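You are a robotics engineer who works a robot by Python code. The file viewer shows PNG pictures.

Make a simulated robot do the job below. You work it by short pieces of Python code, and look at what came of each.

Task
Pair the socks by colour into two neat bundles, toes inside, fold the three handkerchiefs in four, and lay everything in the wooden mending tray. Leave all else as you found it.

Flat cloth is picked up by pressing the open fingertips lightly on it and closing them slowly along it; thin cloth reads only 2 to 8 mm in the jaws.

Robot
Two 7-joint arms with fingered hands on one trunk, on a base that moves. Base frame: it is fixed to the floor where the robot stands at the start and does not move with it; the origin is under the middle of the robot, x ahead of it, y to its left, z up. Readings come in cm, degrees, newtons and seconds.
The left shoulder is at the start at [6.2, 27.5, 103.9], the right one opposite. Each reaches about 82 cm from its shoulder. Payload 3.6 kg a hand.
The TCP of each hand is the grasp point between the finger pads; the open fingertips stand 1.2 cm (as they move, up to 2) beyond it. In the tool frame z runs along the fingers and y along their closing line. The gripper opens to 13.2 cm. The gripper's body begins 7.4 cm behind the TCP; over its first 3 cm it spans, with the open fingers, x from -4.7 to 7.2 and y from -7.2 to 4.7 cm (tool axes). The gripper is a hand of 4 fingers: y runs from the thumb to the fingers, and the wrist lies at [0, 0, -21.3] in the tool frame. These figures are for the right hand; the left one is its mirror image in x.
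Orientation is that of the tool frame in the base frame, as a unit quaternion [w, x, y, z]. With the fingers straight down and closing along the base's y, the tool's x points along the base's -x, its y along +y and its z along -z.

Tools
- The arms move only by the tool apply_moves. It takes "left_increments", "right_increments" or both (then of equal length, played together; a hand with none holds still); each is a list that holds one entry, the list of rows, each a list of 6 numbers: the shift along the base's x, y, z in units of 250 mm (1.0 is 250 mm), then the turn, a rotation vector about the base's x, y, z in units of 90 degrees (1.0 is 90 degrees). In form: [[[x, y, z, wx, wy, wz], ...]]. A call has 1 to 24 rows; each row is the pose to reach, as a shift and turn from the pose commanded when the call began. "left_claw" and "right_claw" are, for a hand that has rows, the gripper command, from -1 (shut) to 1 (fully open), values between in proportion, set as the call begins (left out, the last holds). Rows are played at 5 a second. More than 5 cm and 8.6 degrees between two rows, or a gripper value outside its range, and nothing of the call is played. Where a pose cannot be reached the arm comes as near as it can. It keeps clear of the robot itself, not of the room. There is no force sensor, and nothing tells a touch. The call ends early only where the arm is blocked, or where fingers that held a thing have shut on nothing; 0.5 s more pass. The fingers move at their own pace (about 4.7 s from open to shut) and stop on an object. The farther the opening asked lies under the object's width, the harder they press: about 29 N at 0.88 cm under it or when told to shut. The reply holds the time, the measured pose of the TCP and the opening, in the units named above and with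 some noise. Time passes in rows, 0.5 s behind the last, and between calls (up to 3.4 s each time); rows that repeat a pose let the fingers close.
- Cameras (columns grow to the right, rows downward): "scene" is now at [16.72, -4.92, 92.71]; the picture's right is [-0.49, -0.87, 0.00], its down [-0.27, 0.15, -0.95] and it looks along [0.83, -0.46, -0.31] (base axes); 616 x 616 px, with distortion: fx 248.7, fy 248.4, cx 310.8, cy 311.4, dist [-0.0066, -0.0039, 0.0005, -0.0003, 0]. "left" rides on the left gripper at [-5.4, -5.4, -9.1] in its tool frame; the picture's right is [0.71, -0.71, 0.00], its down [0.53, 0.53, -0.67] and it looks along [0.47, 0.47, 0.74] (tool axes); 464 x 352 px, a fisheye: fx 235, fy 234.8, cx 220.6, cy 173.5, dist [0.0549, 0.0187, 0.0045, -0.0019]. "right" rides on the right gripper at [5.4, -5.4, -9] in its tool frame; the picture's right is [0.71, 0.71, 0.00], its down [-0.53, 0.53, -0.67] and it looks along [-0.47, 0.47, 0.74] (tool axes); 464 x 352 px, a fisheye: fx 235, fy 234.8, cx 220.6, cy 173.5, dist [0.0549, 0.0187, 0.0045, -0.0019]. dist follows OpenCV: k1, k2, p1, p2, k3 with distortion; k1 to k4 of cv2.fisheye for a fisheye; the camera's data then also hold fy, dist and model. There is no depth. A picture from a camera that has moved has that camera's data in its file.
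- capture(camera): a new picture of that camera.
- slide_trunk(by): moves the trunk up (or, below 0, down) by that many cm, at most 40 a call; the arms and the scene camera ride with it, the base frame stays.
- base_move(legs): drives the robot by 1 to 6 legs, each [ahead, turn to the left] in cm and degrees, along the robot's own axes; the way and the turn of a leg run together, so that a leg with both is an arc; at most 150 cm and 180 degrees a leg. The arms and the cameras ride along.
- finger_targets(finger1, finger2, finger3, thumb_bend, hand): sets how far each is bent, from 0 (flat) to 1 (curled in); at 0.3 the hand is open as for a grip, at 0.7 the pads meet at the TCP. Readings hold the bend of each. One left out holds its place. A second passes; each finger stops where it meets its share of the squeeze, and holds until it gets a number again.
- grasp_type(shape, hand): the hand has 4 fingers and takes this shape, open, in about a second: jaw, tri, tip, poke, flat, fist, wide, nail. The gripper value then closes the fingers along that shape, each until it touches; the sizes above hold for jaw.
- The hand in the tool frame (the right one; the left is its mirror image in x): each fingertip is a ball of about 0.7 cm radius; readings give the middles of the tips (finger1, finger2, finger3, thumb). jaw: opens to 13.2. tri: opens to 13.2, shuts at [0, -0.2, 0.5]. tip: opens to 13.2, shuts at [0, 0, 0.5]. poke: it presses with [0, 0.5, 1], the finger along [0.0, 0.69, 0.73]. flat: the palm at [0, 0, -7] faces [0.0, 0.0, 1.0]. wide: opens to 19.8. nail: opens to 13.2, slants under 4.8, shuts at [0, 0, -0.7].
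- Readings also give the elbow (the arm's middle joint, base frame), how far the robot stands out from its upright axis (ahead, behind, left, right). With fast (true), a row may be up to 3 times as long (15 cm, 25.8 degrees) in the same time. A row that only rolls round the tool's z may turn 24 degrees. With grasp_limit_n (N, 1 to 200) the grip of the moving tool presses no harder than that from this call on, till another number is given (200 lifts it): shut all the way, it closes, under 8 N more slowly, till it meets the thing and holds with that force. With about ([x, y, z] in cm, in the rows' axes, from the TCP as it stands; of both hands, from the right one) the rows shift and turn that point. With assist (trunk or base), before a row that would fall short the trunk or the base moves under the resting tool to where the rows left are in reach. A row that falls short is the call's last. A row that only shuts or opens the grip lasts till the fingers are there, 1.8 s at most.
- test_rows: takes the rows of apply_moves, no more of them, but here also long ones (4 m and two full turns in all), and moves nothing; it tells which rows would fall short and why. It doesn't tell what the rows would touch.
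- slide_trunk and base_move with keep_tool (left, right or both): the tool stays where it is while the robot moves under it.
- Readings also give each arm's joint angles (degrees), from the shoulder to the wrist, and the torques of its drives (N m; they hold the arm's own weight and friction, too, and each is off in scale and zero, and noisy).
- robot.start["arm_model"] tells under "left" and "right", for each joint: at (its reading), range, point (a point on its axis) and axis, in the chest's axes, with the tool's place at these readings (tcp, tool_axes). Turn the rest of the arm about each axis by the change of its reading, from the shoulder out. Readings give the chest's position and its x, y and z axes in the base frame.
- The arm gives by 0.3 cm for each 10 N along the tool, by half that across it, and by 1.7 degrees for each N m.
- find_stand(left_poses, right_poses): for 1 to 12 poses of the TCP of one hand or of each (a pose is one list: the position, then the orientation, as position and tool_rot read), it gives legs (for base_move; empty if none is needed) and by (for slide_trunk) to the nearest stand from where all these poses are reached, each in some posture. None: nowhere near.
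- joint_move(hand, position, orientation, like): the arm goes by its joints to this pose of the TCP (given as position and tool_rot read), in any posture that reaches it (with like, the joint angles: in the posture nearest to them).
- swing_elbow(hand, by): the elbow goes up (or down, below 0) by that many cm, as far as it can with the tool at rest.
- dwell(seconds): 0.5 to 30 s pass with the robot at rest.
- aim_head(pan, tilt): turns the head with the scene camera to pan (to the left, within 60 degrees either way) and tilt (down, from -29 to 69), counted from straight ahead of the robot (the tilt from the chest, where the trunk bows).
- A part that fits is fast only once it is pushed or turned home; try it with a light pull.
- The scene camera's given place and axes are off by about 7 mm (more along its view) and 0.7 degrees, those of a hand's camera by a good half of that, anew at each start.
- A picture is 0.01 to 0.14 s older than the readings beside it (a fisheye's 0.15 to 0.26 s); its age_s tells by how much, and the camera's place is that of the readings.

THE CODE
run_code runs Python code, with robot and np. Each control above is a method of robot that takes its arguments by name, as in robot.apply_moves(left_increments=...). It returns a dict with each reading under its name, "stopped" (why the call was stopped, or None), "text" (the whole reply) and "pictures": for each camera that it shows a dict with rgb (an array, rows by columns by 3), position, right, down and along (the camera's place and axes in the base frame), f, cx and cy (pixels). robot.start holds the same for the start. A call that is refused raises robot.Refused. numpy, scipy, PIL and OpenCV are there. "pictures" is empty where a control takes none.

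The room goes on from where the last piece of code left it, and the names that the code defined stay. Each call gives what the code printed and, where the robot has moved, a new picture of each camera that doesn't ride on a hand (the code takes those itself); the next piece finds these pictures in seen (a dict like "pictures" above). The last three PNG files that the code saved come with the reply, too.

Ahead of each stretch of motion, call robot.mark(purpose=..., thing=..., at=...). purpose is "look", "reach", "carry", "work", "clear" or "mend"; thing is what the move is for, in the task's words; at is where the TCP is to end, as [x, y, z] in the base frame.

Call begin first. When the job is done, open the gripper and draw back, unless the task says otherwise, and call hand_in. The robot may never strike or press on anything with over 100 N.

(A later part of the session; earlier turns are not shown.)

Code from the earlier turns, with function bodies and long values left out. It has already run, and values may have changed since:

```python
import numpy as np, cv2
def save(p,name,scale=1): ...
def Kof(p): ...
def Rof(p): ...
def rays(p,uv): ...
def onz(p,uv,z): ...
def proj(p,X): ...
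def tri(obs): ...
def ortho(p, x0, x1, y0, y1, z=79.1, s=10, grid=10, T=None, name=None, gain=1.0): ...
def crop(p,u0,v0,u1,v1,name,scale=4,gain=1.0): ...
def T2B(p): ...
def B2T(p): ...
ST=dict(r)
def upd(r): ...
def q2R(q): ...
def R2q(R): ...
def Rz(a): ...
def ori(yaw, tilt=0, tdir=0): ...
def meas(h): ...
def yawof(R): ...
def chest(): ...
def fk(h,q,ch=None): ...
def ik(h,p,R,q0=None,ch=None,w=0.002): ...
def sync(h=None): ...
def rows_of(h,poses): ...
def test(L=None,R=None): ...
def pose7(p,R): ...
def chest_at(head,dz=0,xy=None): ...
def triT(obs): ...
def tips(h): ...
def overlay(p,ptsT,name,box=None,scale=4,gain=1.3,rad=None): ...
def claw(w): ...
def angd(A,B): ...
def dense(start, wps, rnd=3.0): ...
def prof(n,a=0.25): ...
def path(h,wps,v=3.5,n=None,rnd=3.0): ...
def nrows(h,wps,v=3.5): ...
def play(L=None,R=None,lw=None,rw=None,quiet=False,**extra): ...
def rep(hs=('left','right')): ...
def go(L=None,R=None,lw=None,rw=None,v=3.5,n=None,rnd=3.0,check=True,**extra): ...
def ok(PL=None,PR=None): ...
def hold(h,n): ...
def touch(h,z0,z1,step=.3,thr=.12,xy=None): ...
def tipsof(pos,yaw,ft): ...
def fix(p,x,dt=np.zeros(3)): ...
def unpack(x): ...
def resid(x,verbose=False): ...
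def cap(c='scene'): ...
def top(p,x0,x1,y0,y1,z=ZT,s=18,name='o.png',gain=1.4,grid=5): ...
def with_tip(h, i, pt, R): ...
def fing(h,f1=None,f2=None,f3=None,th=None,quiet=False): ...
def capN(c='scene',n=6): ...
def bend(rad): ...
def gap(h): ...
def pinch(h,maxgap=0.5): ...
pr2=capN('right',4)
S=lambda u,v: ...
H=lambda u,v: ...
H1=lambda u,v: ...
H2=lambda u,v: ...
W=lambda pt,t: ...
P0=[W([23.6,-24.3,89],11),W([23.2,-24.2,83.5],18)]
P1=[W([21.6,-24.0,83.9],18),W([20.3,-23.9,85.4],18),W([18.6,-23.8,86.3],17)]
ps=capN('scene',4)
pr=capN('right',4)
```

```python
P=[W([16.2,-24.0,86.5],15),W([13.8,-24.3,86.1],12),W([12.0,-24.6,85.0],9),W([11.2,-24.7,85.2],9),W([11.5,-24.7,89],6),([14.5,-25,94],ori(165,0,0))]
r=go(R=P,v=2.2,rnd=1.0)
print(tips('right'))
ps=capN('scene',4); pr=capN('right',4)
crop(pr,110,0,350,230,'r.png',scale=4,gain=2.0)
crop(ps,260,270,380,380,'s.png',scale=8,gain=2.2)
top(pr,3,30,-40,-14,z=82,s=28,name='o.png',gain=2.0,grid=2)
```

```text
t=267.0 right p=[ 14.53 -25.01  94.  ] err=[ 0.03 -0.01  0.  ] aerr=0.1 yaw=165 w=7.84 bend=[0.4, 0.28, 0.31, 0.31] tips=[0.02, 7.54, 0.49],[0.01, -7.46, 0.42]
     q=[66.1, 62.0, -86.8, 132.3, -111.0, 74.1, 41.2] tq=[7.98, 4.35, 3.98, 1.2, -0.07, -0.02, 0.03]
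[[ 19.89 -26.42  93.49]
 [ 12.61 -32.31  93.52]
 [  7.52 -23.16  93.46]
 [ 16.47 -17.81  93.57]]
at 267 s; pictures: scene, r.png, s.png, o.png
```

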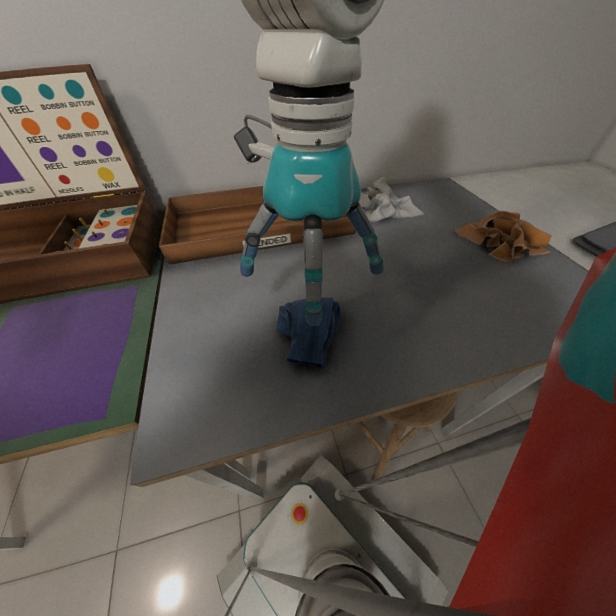

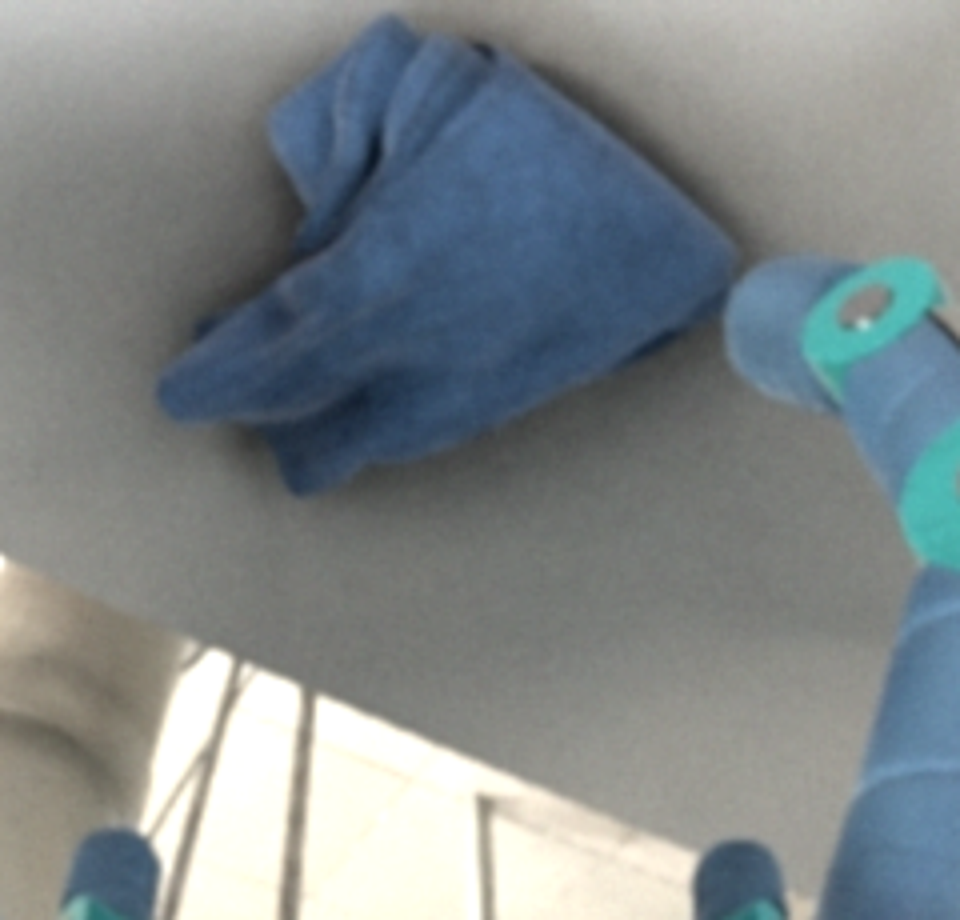

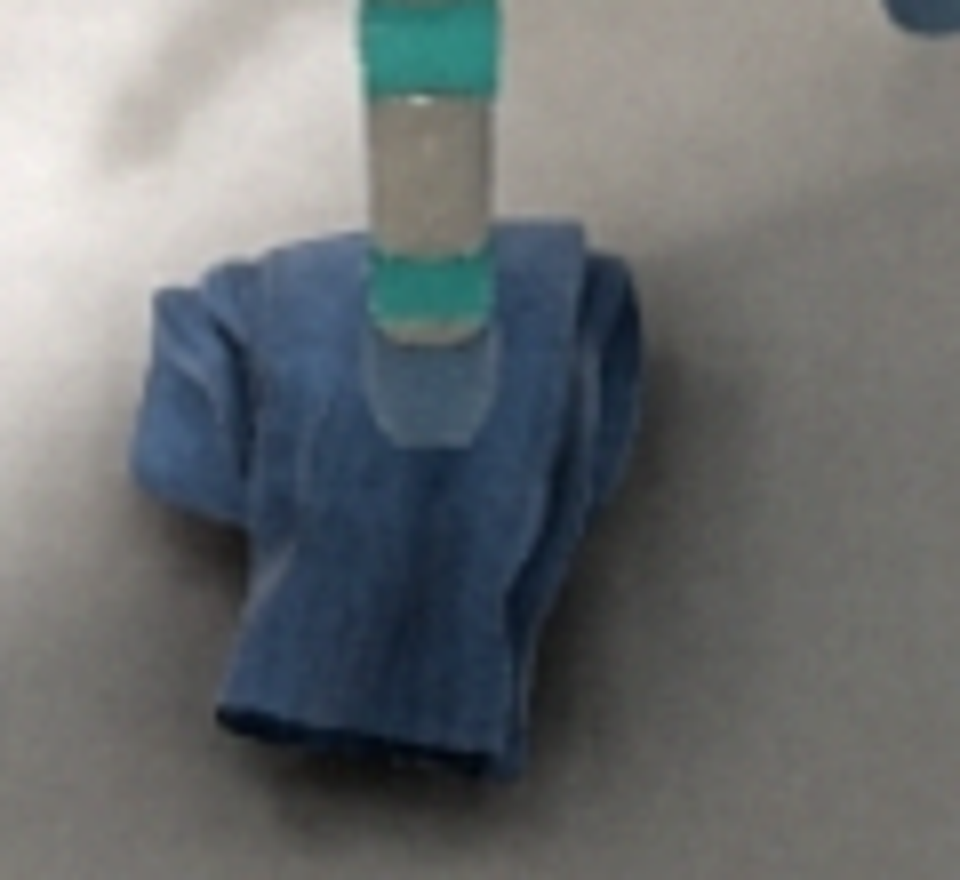

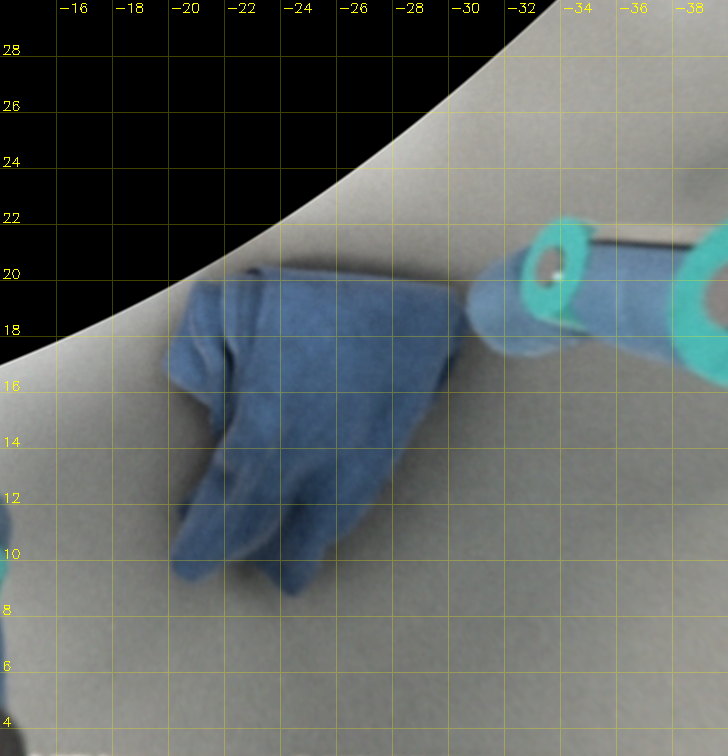

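```python
S=lambda u,v:(u/8+260-.5,v/8+270-.5); H=lambda u,v:(u/4+110-.5,v/4-.5)
for nm,a,b in [('cuff L',S(220,712),H(160,400)),('cuff R',S(505,752),H(298,492)),('far R',S(582,226),H(735,255)),('near L',S(132,460),H(270,120))]:
    print(nm,triT([(ps,a),(pr,b)]))
print([ (r,round(float(bend(r)),3)) for r in (1.6,2.3,2.6,6,7,8,8.5,9)])
C=np.array([15.6,-24.7]); Rg=ori(160)
for nm,az,r_ in (('f1',340,6.8),('f2',250,6.0),('f3',160,8.2),('th',70,7.0)): print(nm,np.round(C+r_*np.array([np.cos(np.radians(az)),np.sin(np.radians(az))]),1))
for yaw in (90,270): 
    P=path('right',[([15.6,-24.7,92],Rg),([30,-31,93],ori((160+yaw)/2)),([44.6,-36,91],ori(yaw)),([44.6,-36,82.6],ori(yaw))],n=22)
    print(yaw,test(None,P))
```

```text
cuff L (array([  9.82, -20.32,  82.48]), array([0.01, 0.01]))
cuff R (array([  8.36, -24.79,  81.24]), array([0.22, 0.22]))
far R (array([ 19.56, -30.3 ,  81.7 ]), array([0.01, 0.01]))
near L (array([ 16.65, -19.87,  81.01]), array([0.06, 0.06]))
[(1.6, 0.645), (2.3, 0.603), (2.6, 0.585), (6, 0.379), (7, 0.318), (8, 0.258), (8.5, 0.227), (9, 0.197)]
f1 [ 22. -27.]
f2 [ 13.5 -30.3]
f3 [  7.9 -21.9]
th [ 18.  -18.1]
90 every row is in reach
right fingertips at the last pose, as now bent (base frame): [[77.9, -44.1, 82.1], [72.1, -36.8, 82.1], [81.1, -31.8, 82.1], [86.6, -40.6, 82.2]]
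270 every row is in reach
right fingertips at the last pose, as now bent (base frame): [[80.7, -33.3, 82.1], [86.6, -40.6, 82.1], [77.5, -45.7, 82.1], [72.1, -36.8, 82.2]]
at 267 s; pictures: scene
```

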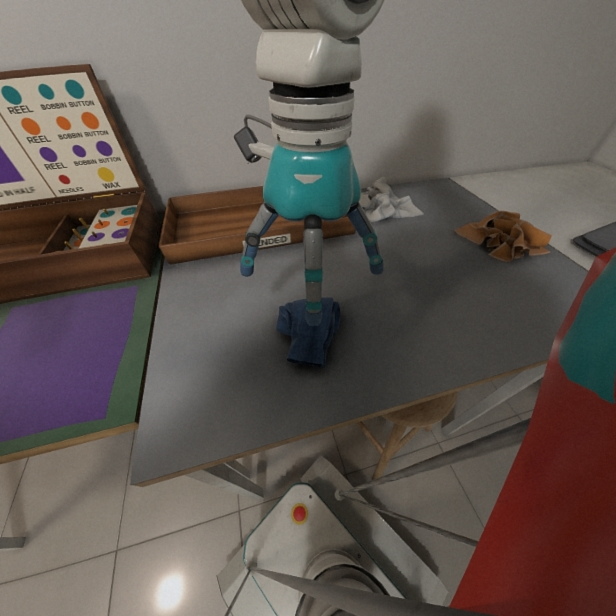

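```python
C=[15.4,-24.65]
robot.mark(purpose='reach',thing='blue sock bundle',at=list(T2B(C+[81.35])))
fing('right',bend(6.8),bend(6.2),bend(8.3),bend(6.9))
r=go(R=[(C+[86],Rg),(C+[81.4],Rg)],v=3)
print(tips('right'))
pr=capN('right',3); crop(pr,60,0,400,300,'r0.png',scale=3,gain=2.0)
fing('right',bend(3.0),bend(2.4),bend(1.3),bend(2.9))
play(R=hold('right',2))
print(tips('right'))
ps=capN('scene',4); pr=capN('right',4)
crop(pr,60,0,400,300,'r.png',scale=3,gain=2.0)
crop(ps,260,270,380,380,'s.png',scale=8,gain=2.2)
```

```text
right [0.33, 0.36, 0.23, 0.32] [[6.77, -0.07, 0.48], [0.09, 6.36, 0.53], [-8.0, -0.01, 0.24], [-0.05, -7.03, 0.43]]
t=269.7 right p=[ 15.44 -24.72  81.34] err=[ 0.04 -0.07 -0.06] aerr=0.3 yaw=160 w=8.24 bend=[0.33, 0.36, 0.23, 0.32] tips=[0.09, 6.36, 0.53],[-0.05, -7.03, 0.43]
     q=[54.3, 52.3, -92.9, 114.6, -124.5, 64.7, 41.7] tq=[7.63, 3.95, 4.02, 2.18, 0.0, -0.09, 0.08]
[[ 21.83 -26.94  80.85]
 [ 13.38 -30.73  80.81]
 [  7.91 -22.01  81.12]
 [ 17.76 -18.08  80.91]]
right [0.57, 0.59, 0.45, 0.56] [[2.8, -0.02, 0.59], [-0.02, 2.57, 0.48], [-4.63, 0.03, 1.09], [0.06, -2.95, 0.52]]
t=272.0 right p=[ 15.43 -24.73  81.41] err=[ 0.03 -0.08  0.01] aerr=0.2 yaw=160 w=2.72 bend=[0.56, 0.59, 0.69, 0.56] tips=[0.02, 2.48, 0.44],[0.06, -2.95, 0.52]
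     q=[54.4, 52.4, -92.9, 114.7, -124.4, 64.7, 41.7] tq=[8.02, 4.26, 3.75, 1.92, -0.06, 0.16, 0.05]
[[ 18.29 -25.73  80.89]
 [ 14.61 -27.07  80.98]
 [ 14.4  -24.4   80.96]
 [ 16.49 -21.98  80.88]]
at 272 s; pictures: scene, r0.png, r.png, s.png
```

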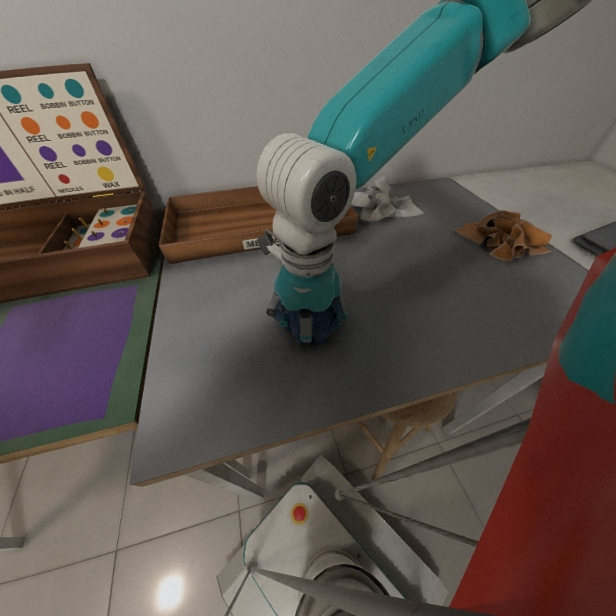

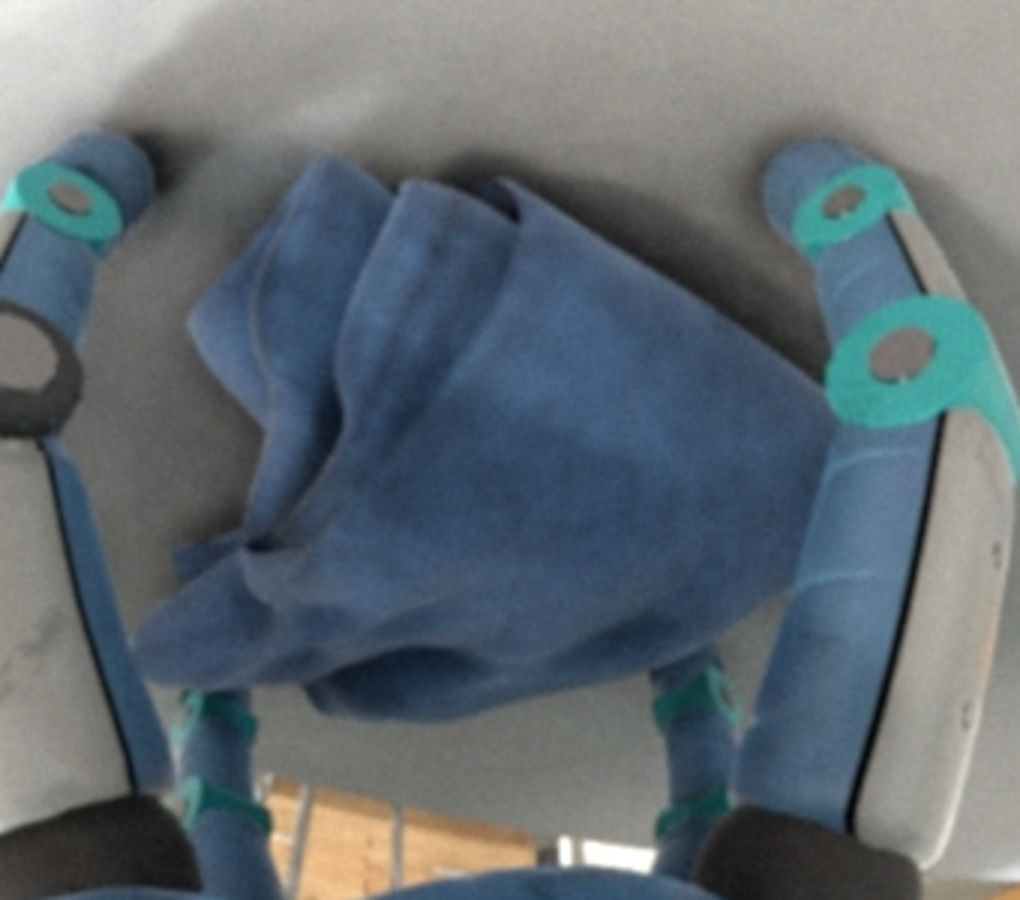

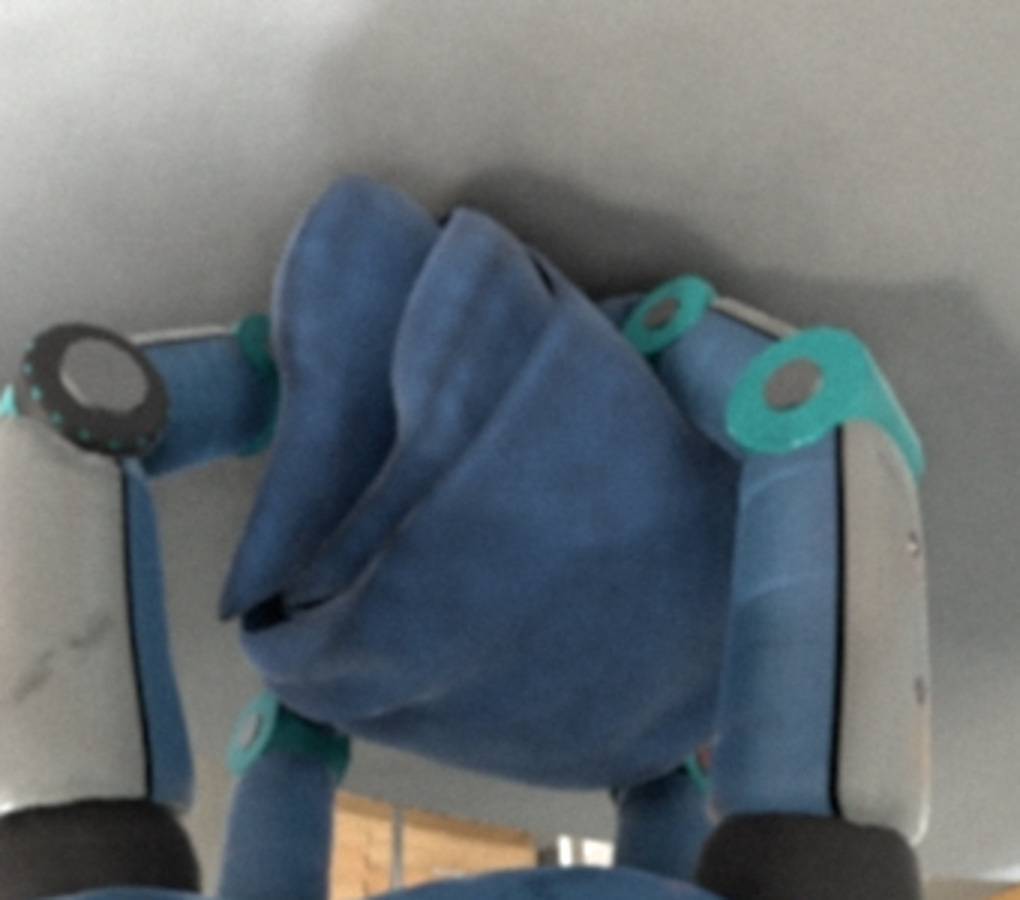

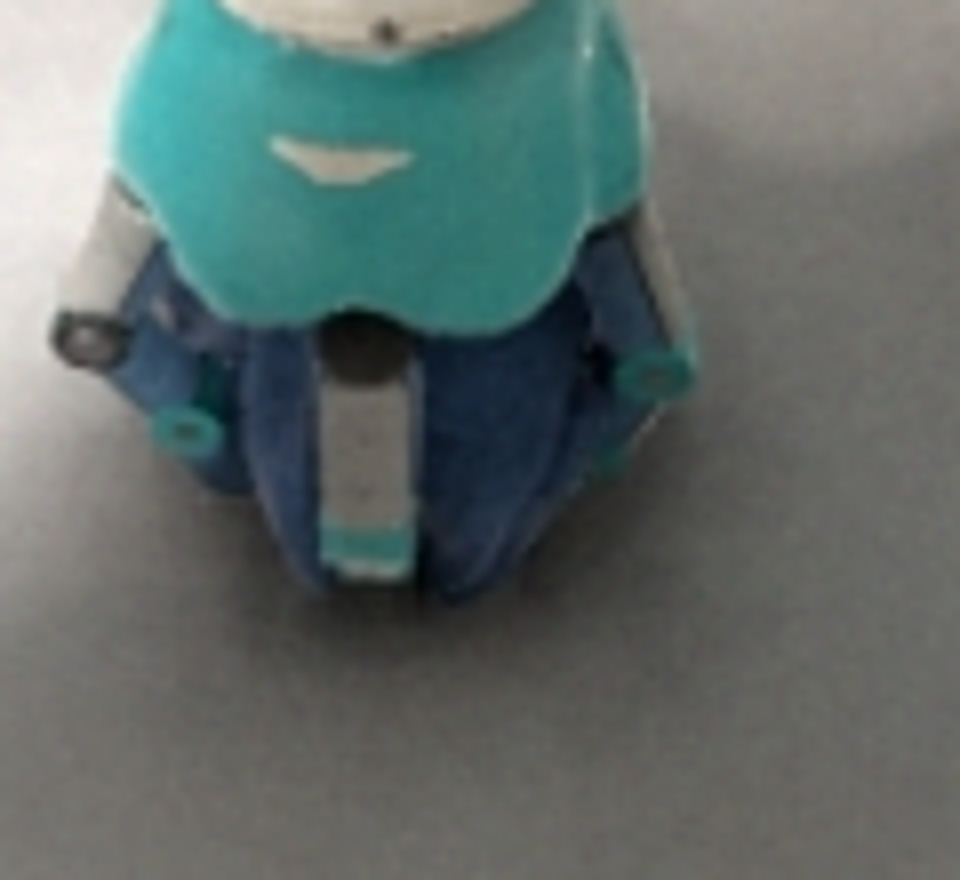

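```python
robot.mark(purpose='carry',thing='blue sock bundle',at=list(T2B([45,-35.6,84])))
r=go(R=[(C+[87],Rg),([18,-26,92],ori(168)),([31,-31,93],ori(215)),([44.8,-35.6,92],ori(270))],v=3.2)
ps=capN('scene',4); pr=capN('right',4)
crop(pr,0,0,464,352,'r.png',scale=2,gain=1.8)
crop(ps,250,140,400,270,'s.png',scale=6,gain=1.8)
top(pr,35,62,-48,-20,z=82,s=28,name='o.png',gain=1.8,grid=2)
```

```text
t=279.3 right p=[ 44.87 -35.68  92.04] err=[ 0.07 -0.08  0.04] aerr=0.2 yaw=-90 w=2.72 bend=[0.56, 0.59, 0.66, 0.56] tips=[0.02, 2.48, 0.44],[0.06, -2.95, 0.52]
     q=[66.0, 64.5, -85.7, 67.2, -82.4, 65.9, -136.0] tq=[10.83, 6.77, 4.47, -0.31, 0.12, 0.06, -0.05]
at 282 s; pictures: scene, r.png, s.png, o.png
```

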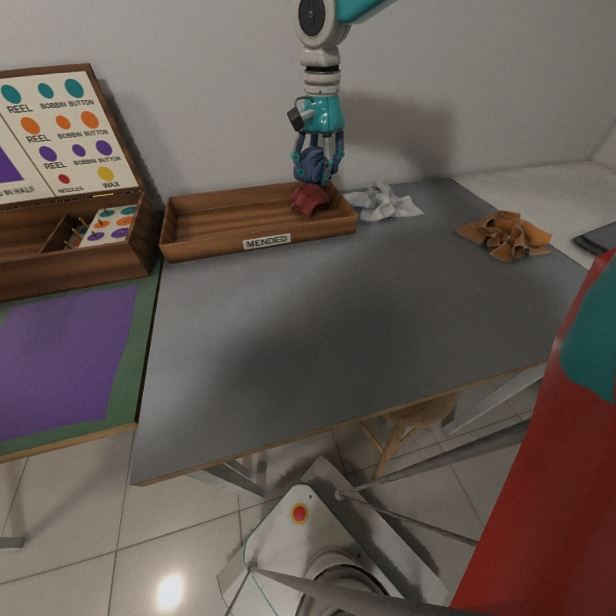

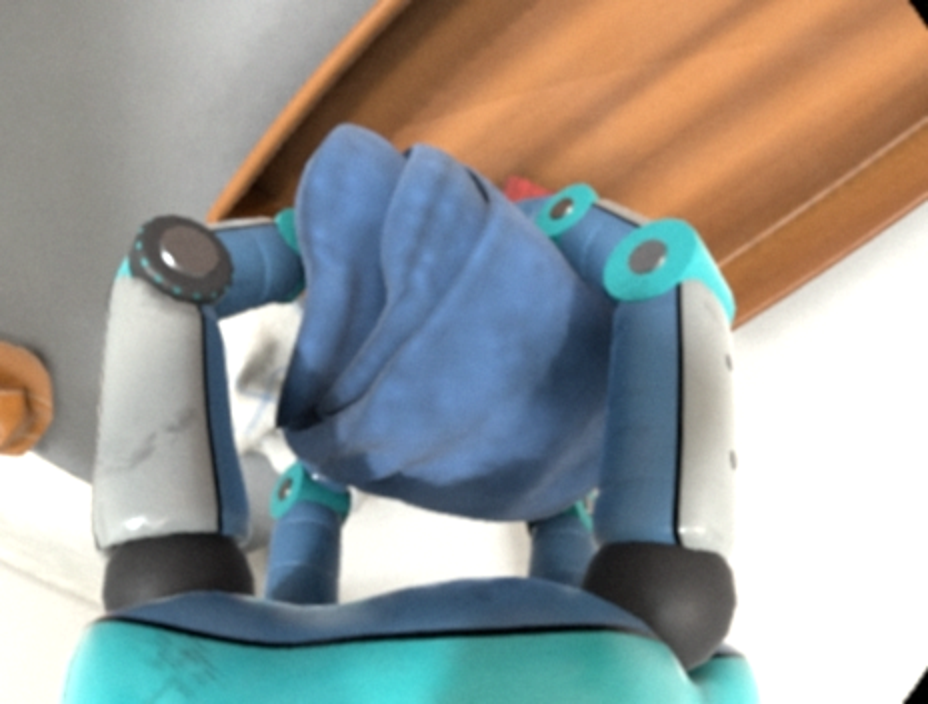

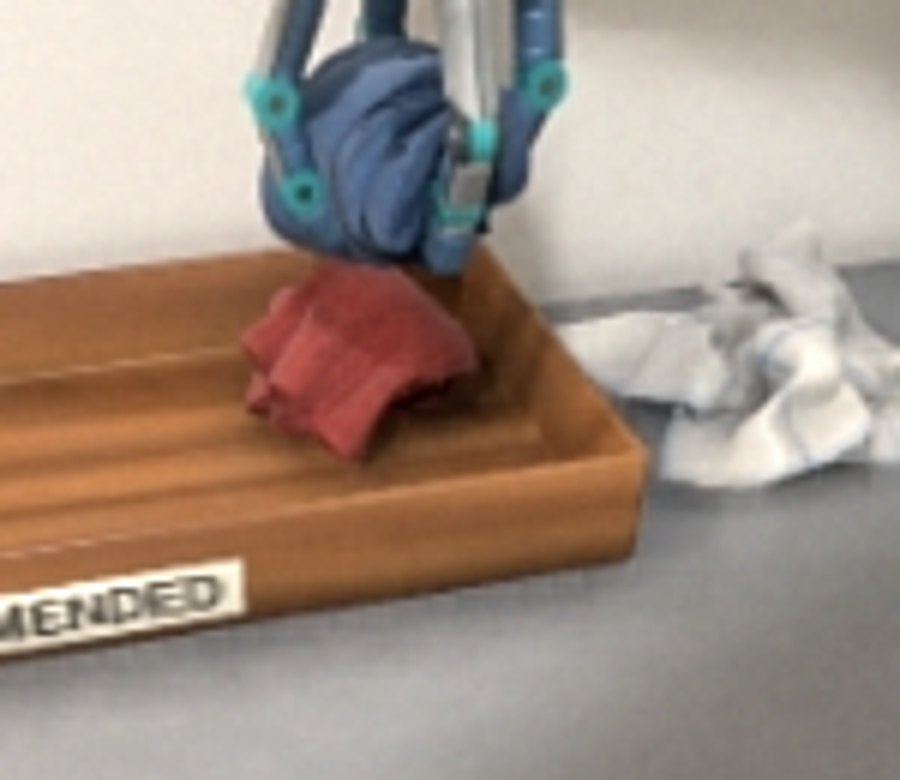

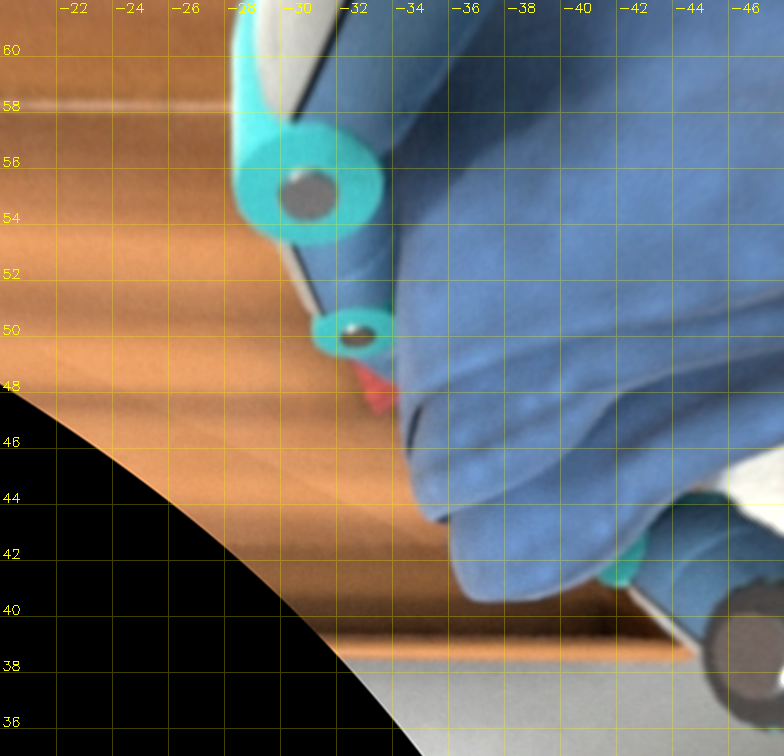

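```python
top(pr,35,62,-48,-20,z=84.6,s=28,name='o.png',gain=1.6,grid=2)
top(ps,35,62,-48,-20,z=84.6,s=28,name='o2.png',gain=1.8,grid=2)
top(ps,35,62,-48,-20,z=81.5,s=28,name='o3.png',gain=1.8,grid=2)
S=lambda u,v:(u/6+250-.5,v/6+140-.5)
print(triT([(ps,S(355,458)),(pr,(506/2-.5,178/2-.5))]))
```

```text
(array([ 47.42, -33.89,  81.19]), array([0.09, 0.09]))
at 282 s; pictures: o.png, o2.png, o3.png
```

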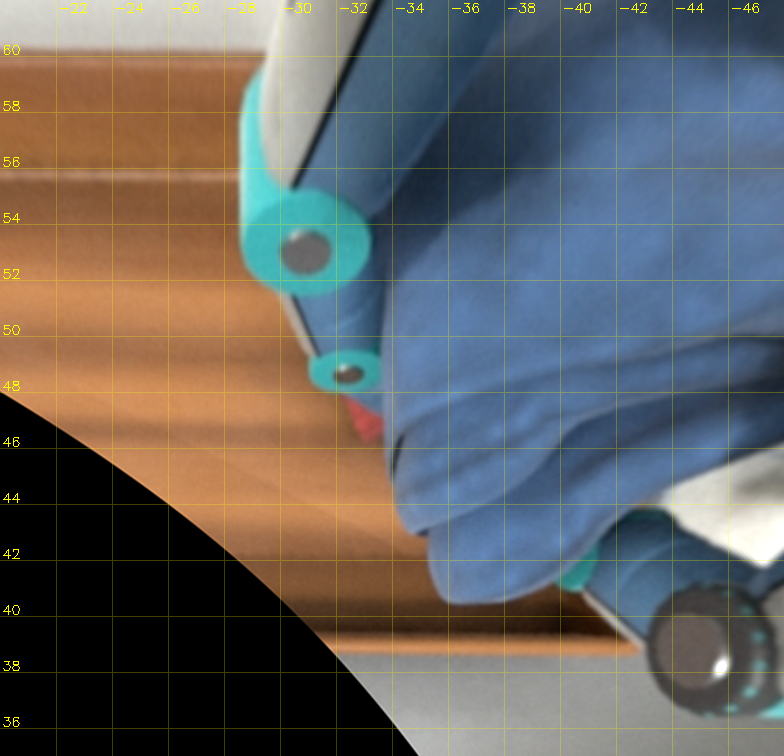

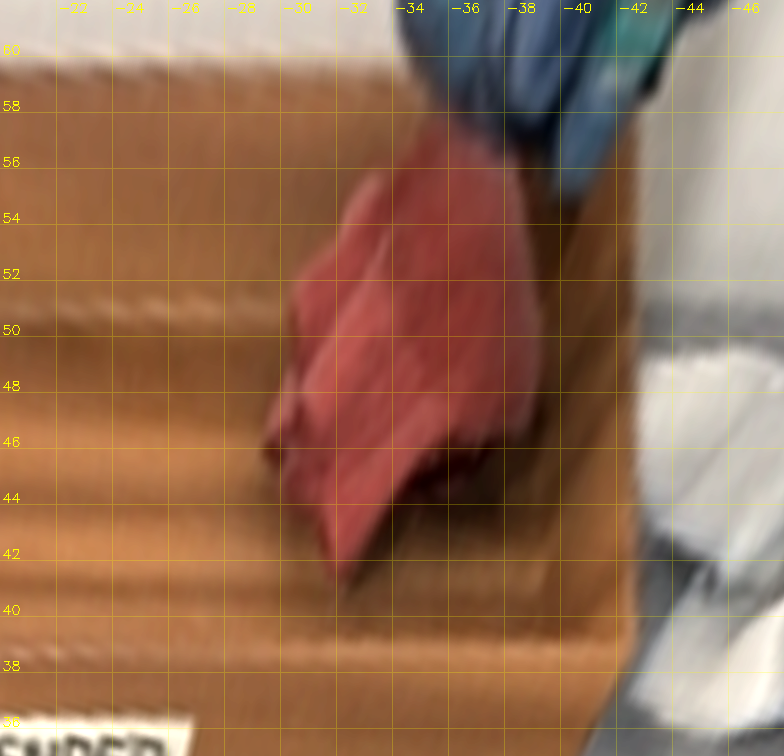

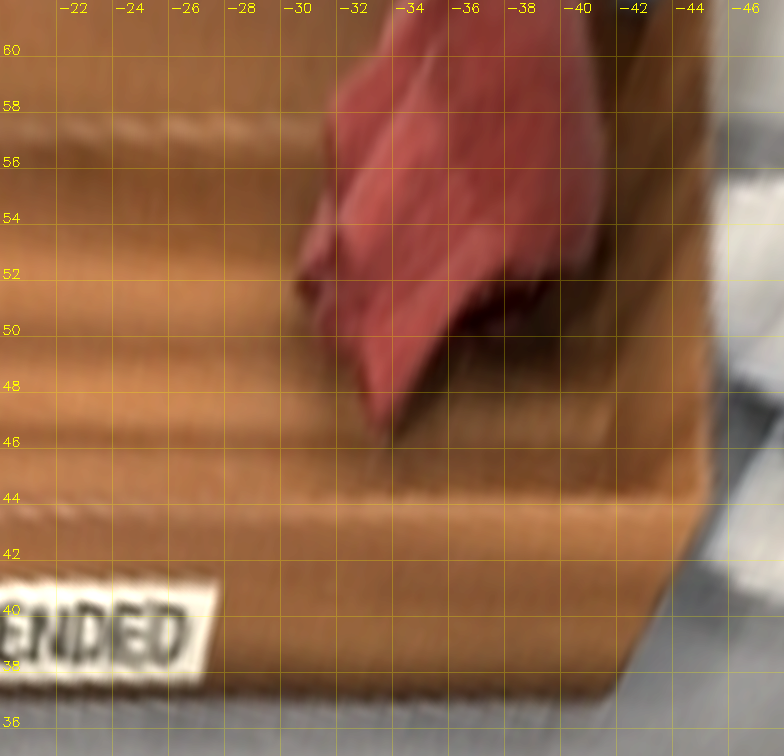

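```python
Rp=ori(286)
r=go(R=[([44.9,-37.0,87],Rp),([44.9,-37.1,83.0],Rp)],v=2.5)
robot.mark(purpose='clear',thing='blue sock bundle',at=list(T2B([44.9,-37.1,93])))
fing('right',bend(5.6),bend(4.3),bend(3.0),bend(4.3))
print(tips('right'))
ps=capN('scene',4); pr=capN('right',4)
crop(pr,0,0,464,352,'r.png',scale=2,gain=1.8)
crop(ps,270,150,390,260,'s.png',scale=8,gain=1.8)
```

```text
t=287.7 right p=[ 44.9  -37.14  82.99] err=[ 0.   -0.04 -0.01] aerr=0.1 yaw=-74 w=2.72 bend=[0.56, 0.59, 0.66, 0.56] tips=[0.02, 2.48, 0.44],[0.06, -2.95, 0.52]
     q=[57.3, 55.8, -84.9, 53.8, -82.7, 58.7, -159.1] tq=[10.67, 7.71, 3.53, -0.26, -0.03, -0.13, 0.06]
right [0.4, 0.49, 0.56, 0.48] [[5.6, -0.03, 0.6], [0.04, 4.22, 0.51], [-2.9, 0.01, 0.49], [-0.05, -4.33, 0.52]]
[[ 43.33 -31.76  82.45]
 [ 48.96 -35.93  82.52]
 [ 45.72 -39.92  82.55]
 [ 40.76 -38.38  82.53]]
at 291 s; pictures: scene, r.png, s.png
```

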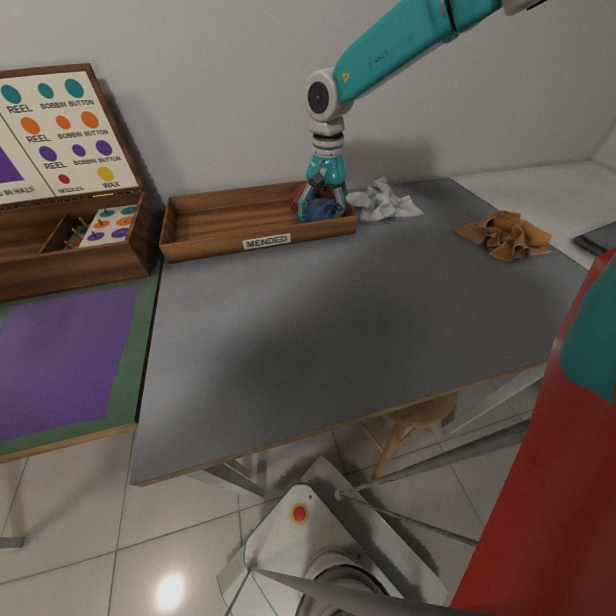

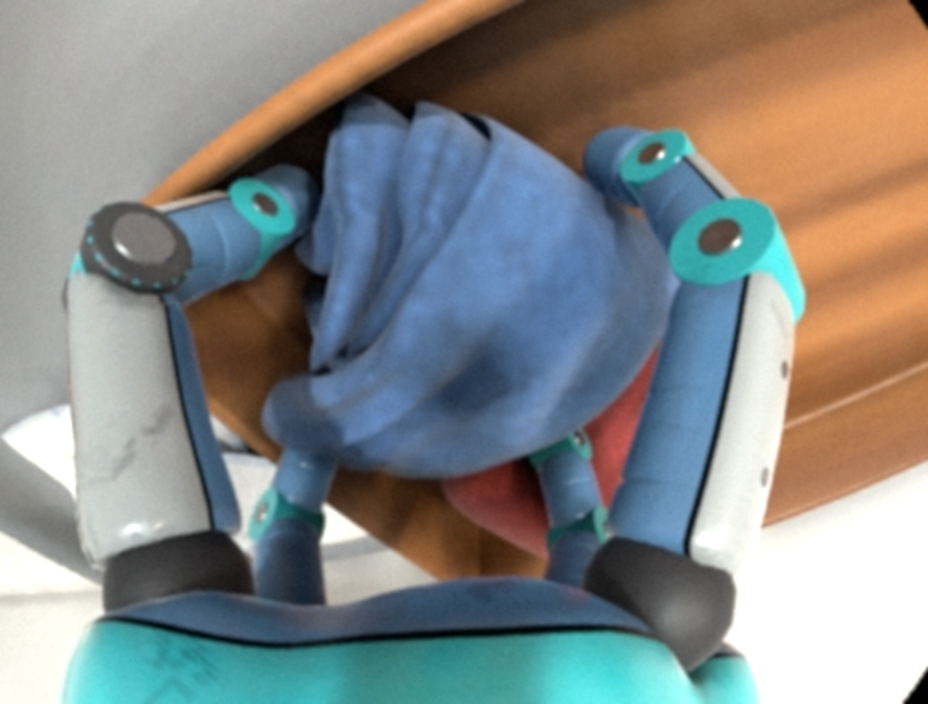

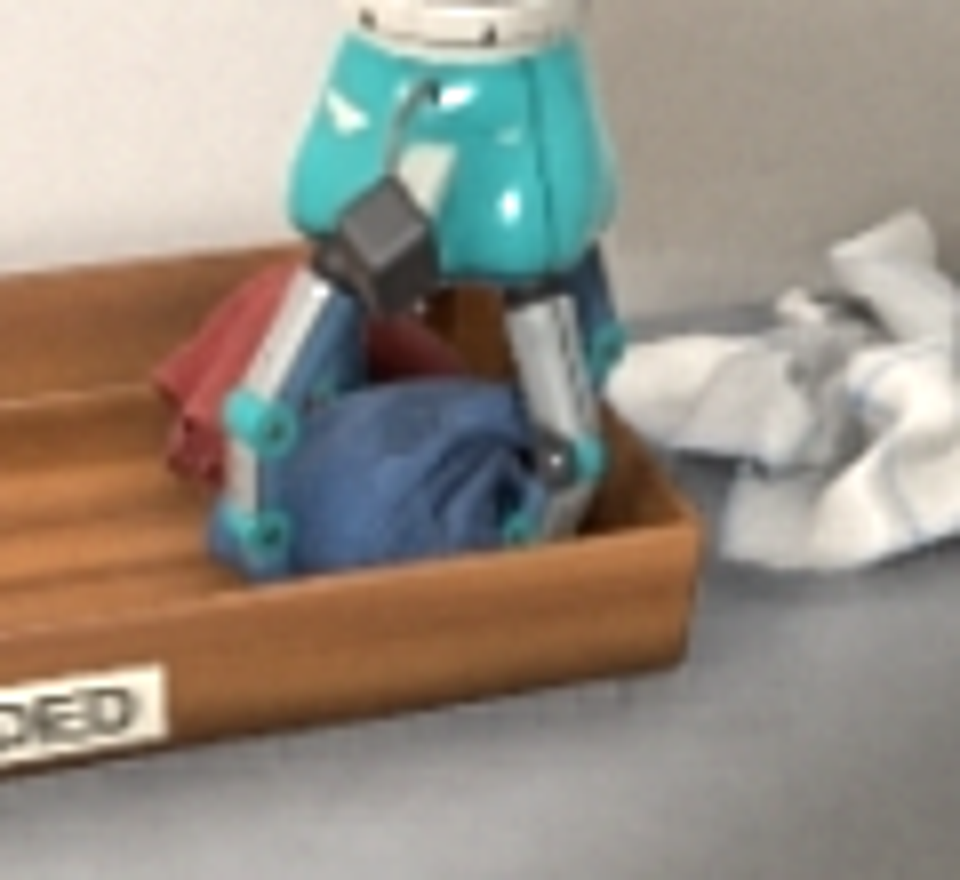

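```python
fing('right',f2=bend(4.6),f3=bend(3.7))
r=go(R=[([44.95,-37.3,85.0],Rp),([45,-37.6,89],Rp),([43,-37.6,94],ori(272))],v=2.2,rnd=1.5)
ps=capN('scene',4); pr=capN('right',4)
crop(pr,60,0,400,300,'r.png',scale=3,gain=1.6)
crop(ps,270,150,390,260,'s.png',scale=8,gain=1.8)
top(pr,35,62,-48,-20,z=82.5,s=28,name='o.png',gain=1.6,grid=2)
```

```text
right [0.4, 0.46, 0.51, 0.48] [[5.66, -0.01, 0.51], [-0.02, 4.53, 0.47], [-3.78, 0.03, 0.61], [0.01, -4.47, 0.64]]
t=294.6 right p=[ 43.03 -37.63  94.1 ] err=[ 0.03 -0.03  0.1 ] aerr=0.2 yaw=-88 w=5.56 bend=[0.4, 0.46, 0.51, 0.48] tips=[-0.02, 4.53, 0.47],[0.04, -4.33, 0.48]
     q=[66.8, 71.4, -86.4, 76.6, -82.7, 65.8, -135.0] tq=[10.23, 6.66, 4.86, -0.35, 0.13, 0.12, 0.06]
at 295 s; pictures: scene, r.png, s.png, o.png
```

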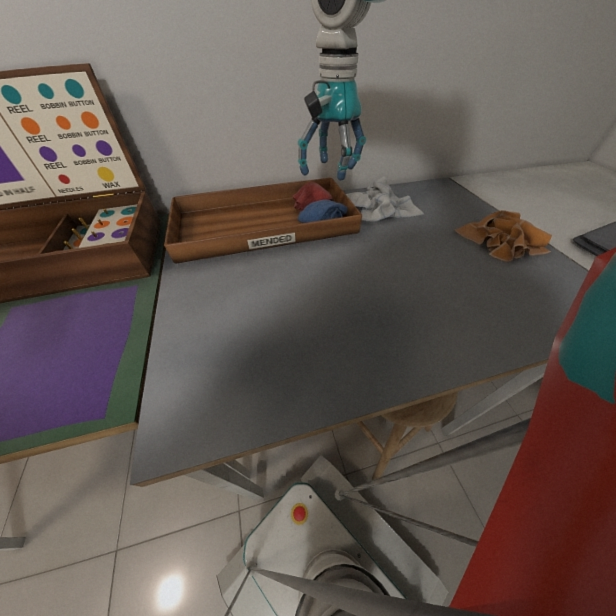

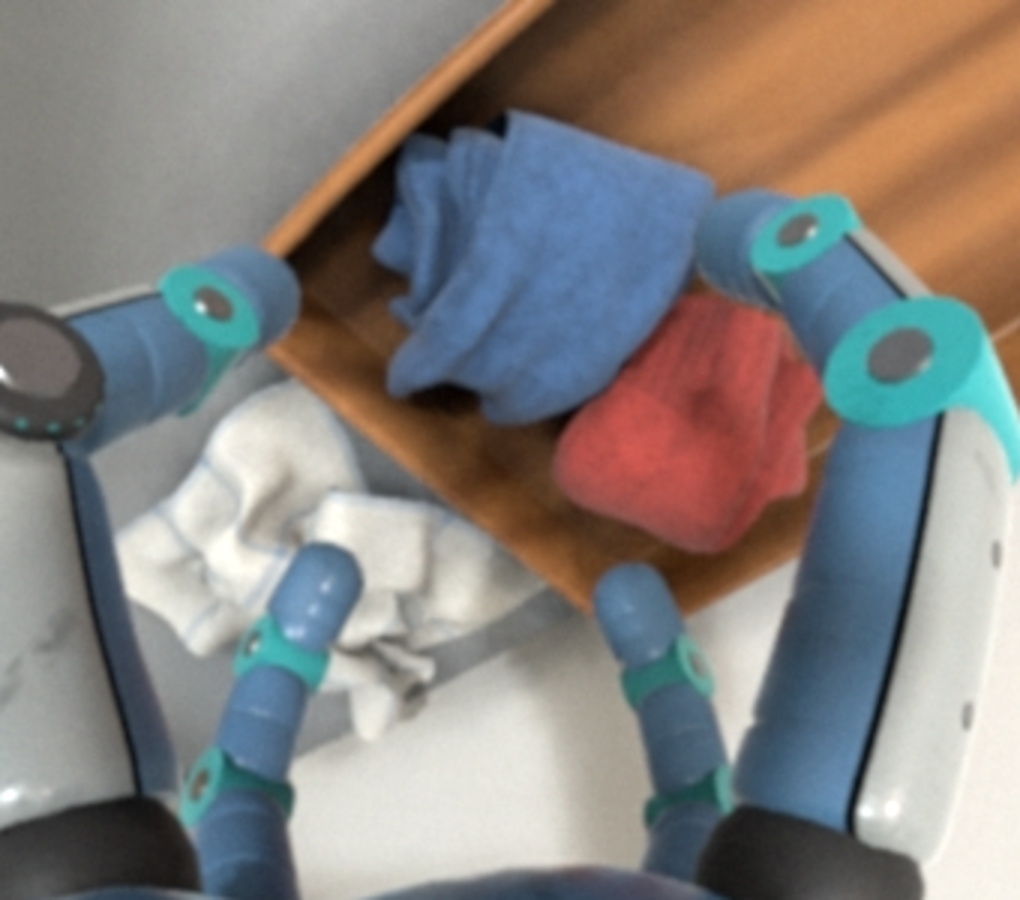

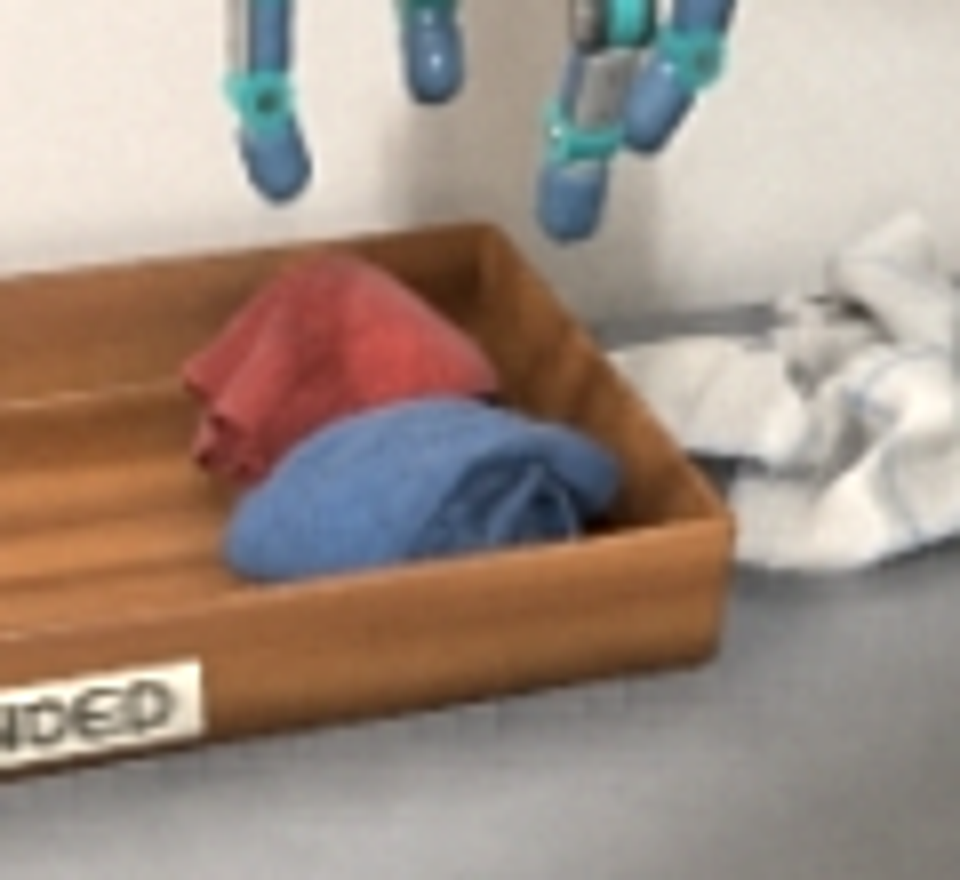

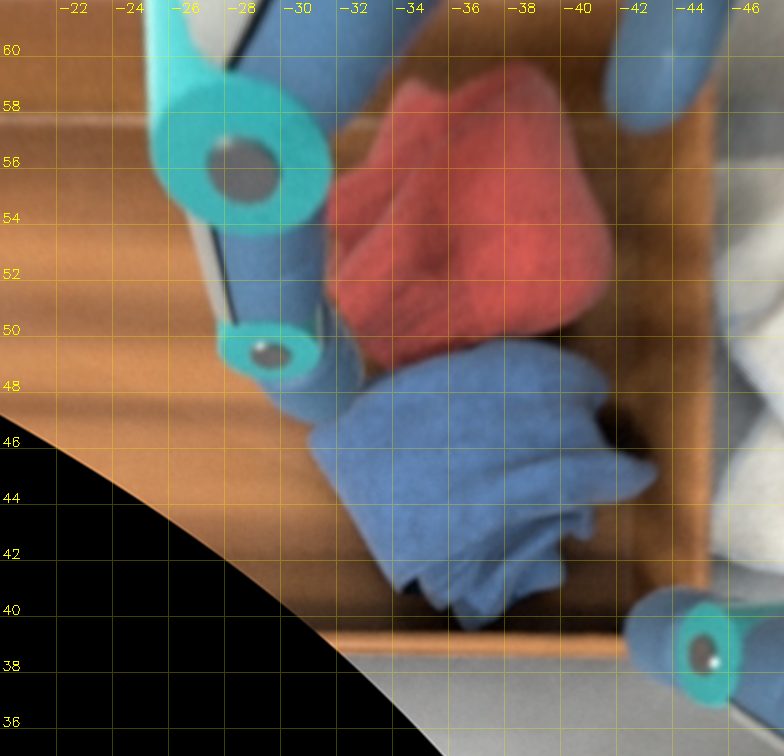

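```python
pr=capN('right',6); crop(pr,0,0,464,352,'r.png',scale=2,gain=1.3)
ps=capN('scene',8)
crop(ps,335,160,435,240,'s.png',scale=9,gain=1.6)
crop(ps,450,195,560,275,'s2.png',scale=9,gain=1.6)
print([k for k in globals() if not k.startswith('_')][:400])
import os; print(sorted(os.listdir('.')))
```

```text
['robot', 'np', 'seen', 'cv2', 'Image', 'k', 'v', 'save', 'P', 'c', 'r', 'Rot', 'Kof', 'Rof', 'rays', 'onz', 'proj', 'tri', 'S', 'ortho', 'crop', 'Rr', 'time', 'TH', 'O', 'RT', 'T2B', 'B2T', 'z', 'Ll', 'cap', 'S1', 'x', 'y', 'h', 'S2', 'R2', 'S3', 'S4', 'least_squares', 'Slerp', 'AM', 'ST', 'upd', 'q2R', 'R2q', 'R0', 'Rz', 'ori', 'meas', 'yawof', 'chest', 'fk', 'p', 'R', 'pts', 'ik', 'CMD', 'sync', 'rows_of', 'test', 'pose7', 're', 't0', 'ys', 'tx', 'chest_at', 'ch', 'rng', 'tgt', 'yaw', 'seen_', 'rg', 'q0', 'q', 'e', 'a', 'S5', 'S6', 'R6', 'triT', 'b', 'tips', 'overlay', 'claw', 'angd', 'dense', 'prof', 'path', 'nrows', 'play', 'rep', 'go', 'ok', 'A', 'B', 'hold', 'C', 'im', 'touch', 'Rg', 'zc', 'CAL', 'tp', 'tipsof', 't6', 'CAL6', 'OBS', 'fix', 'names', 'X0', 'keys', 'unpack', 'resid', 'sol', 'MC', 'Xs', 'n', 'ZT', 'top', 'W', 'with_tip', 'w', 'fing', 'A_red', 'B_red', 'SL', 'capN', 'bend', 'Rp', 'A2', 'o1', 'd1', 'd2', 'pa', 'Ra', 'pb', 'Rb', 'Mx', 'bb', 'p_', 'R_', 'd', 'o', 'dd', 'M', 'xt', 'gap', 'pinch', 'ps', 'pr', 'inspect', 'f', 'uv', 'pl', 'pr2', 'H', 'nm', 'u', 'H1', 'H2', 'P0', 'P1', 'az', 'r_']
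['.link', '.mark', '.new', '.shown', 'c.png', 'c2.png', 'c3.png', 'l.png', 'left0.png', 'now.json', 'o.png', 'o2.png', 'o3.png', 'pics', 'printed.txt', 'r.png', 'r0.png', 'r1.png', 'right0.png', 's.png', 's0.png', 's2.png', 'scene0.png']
at 295 s; pictures: r.png, s.png, s2.png
```

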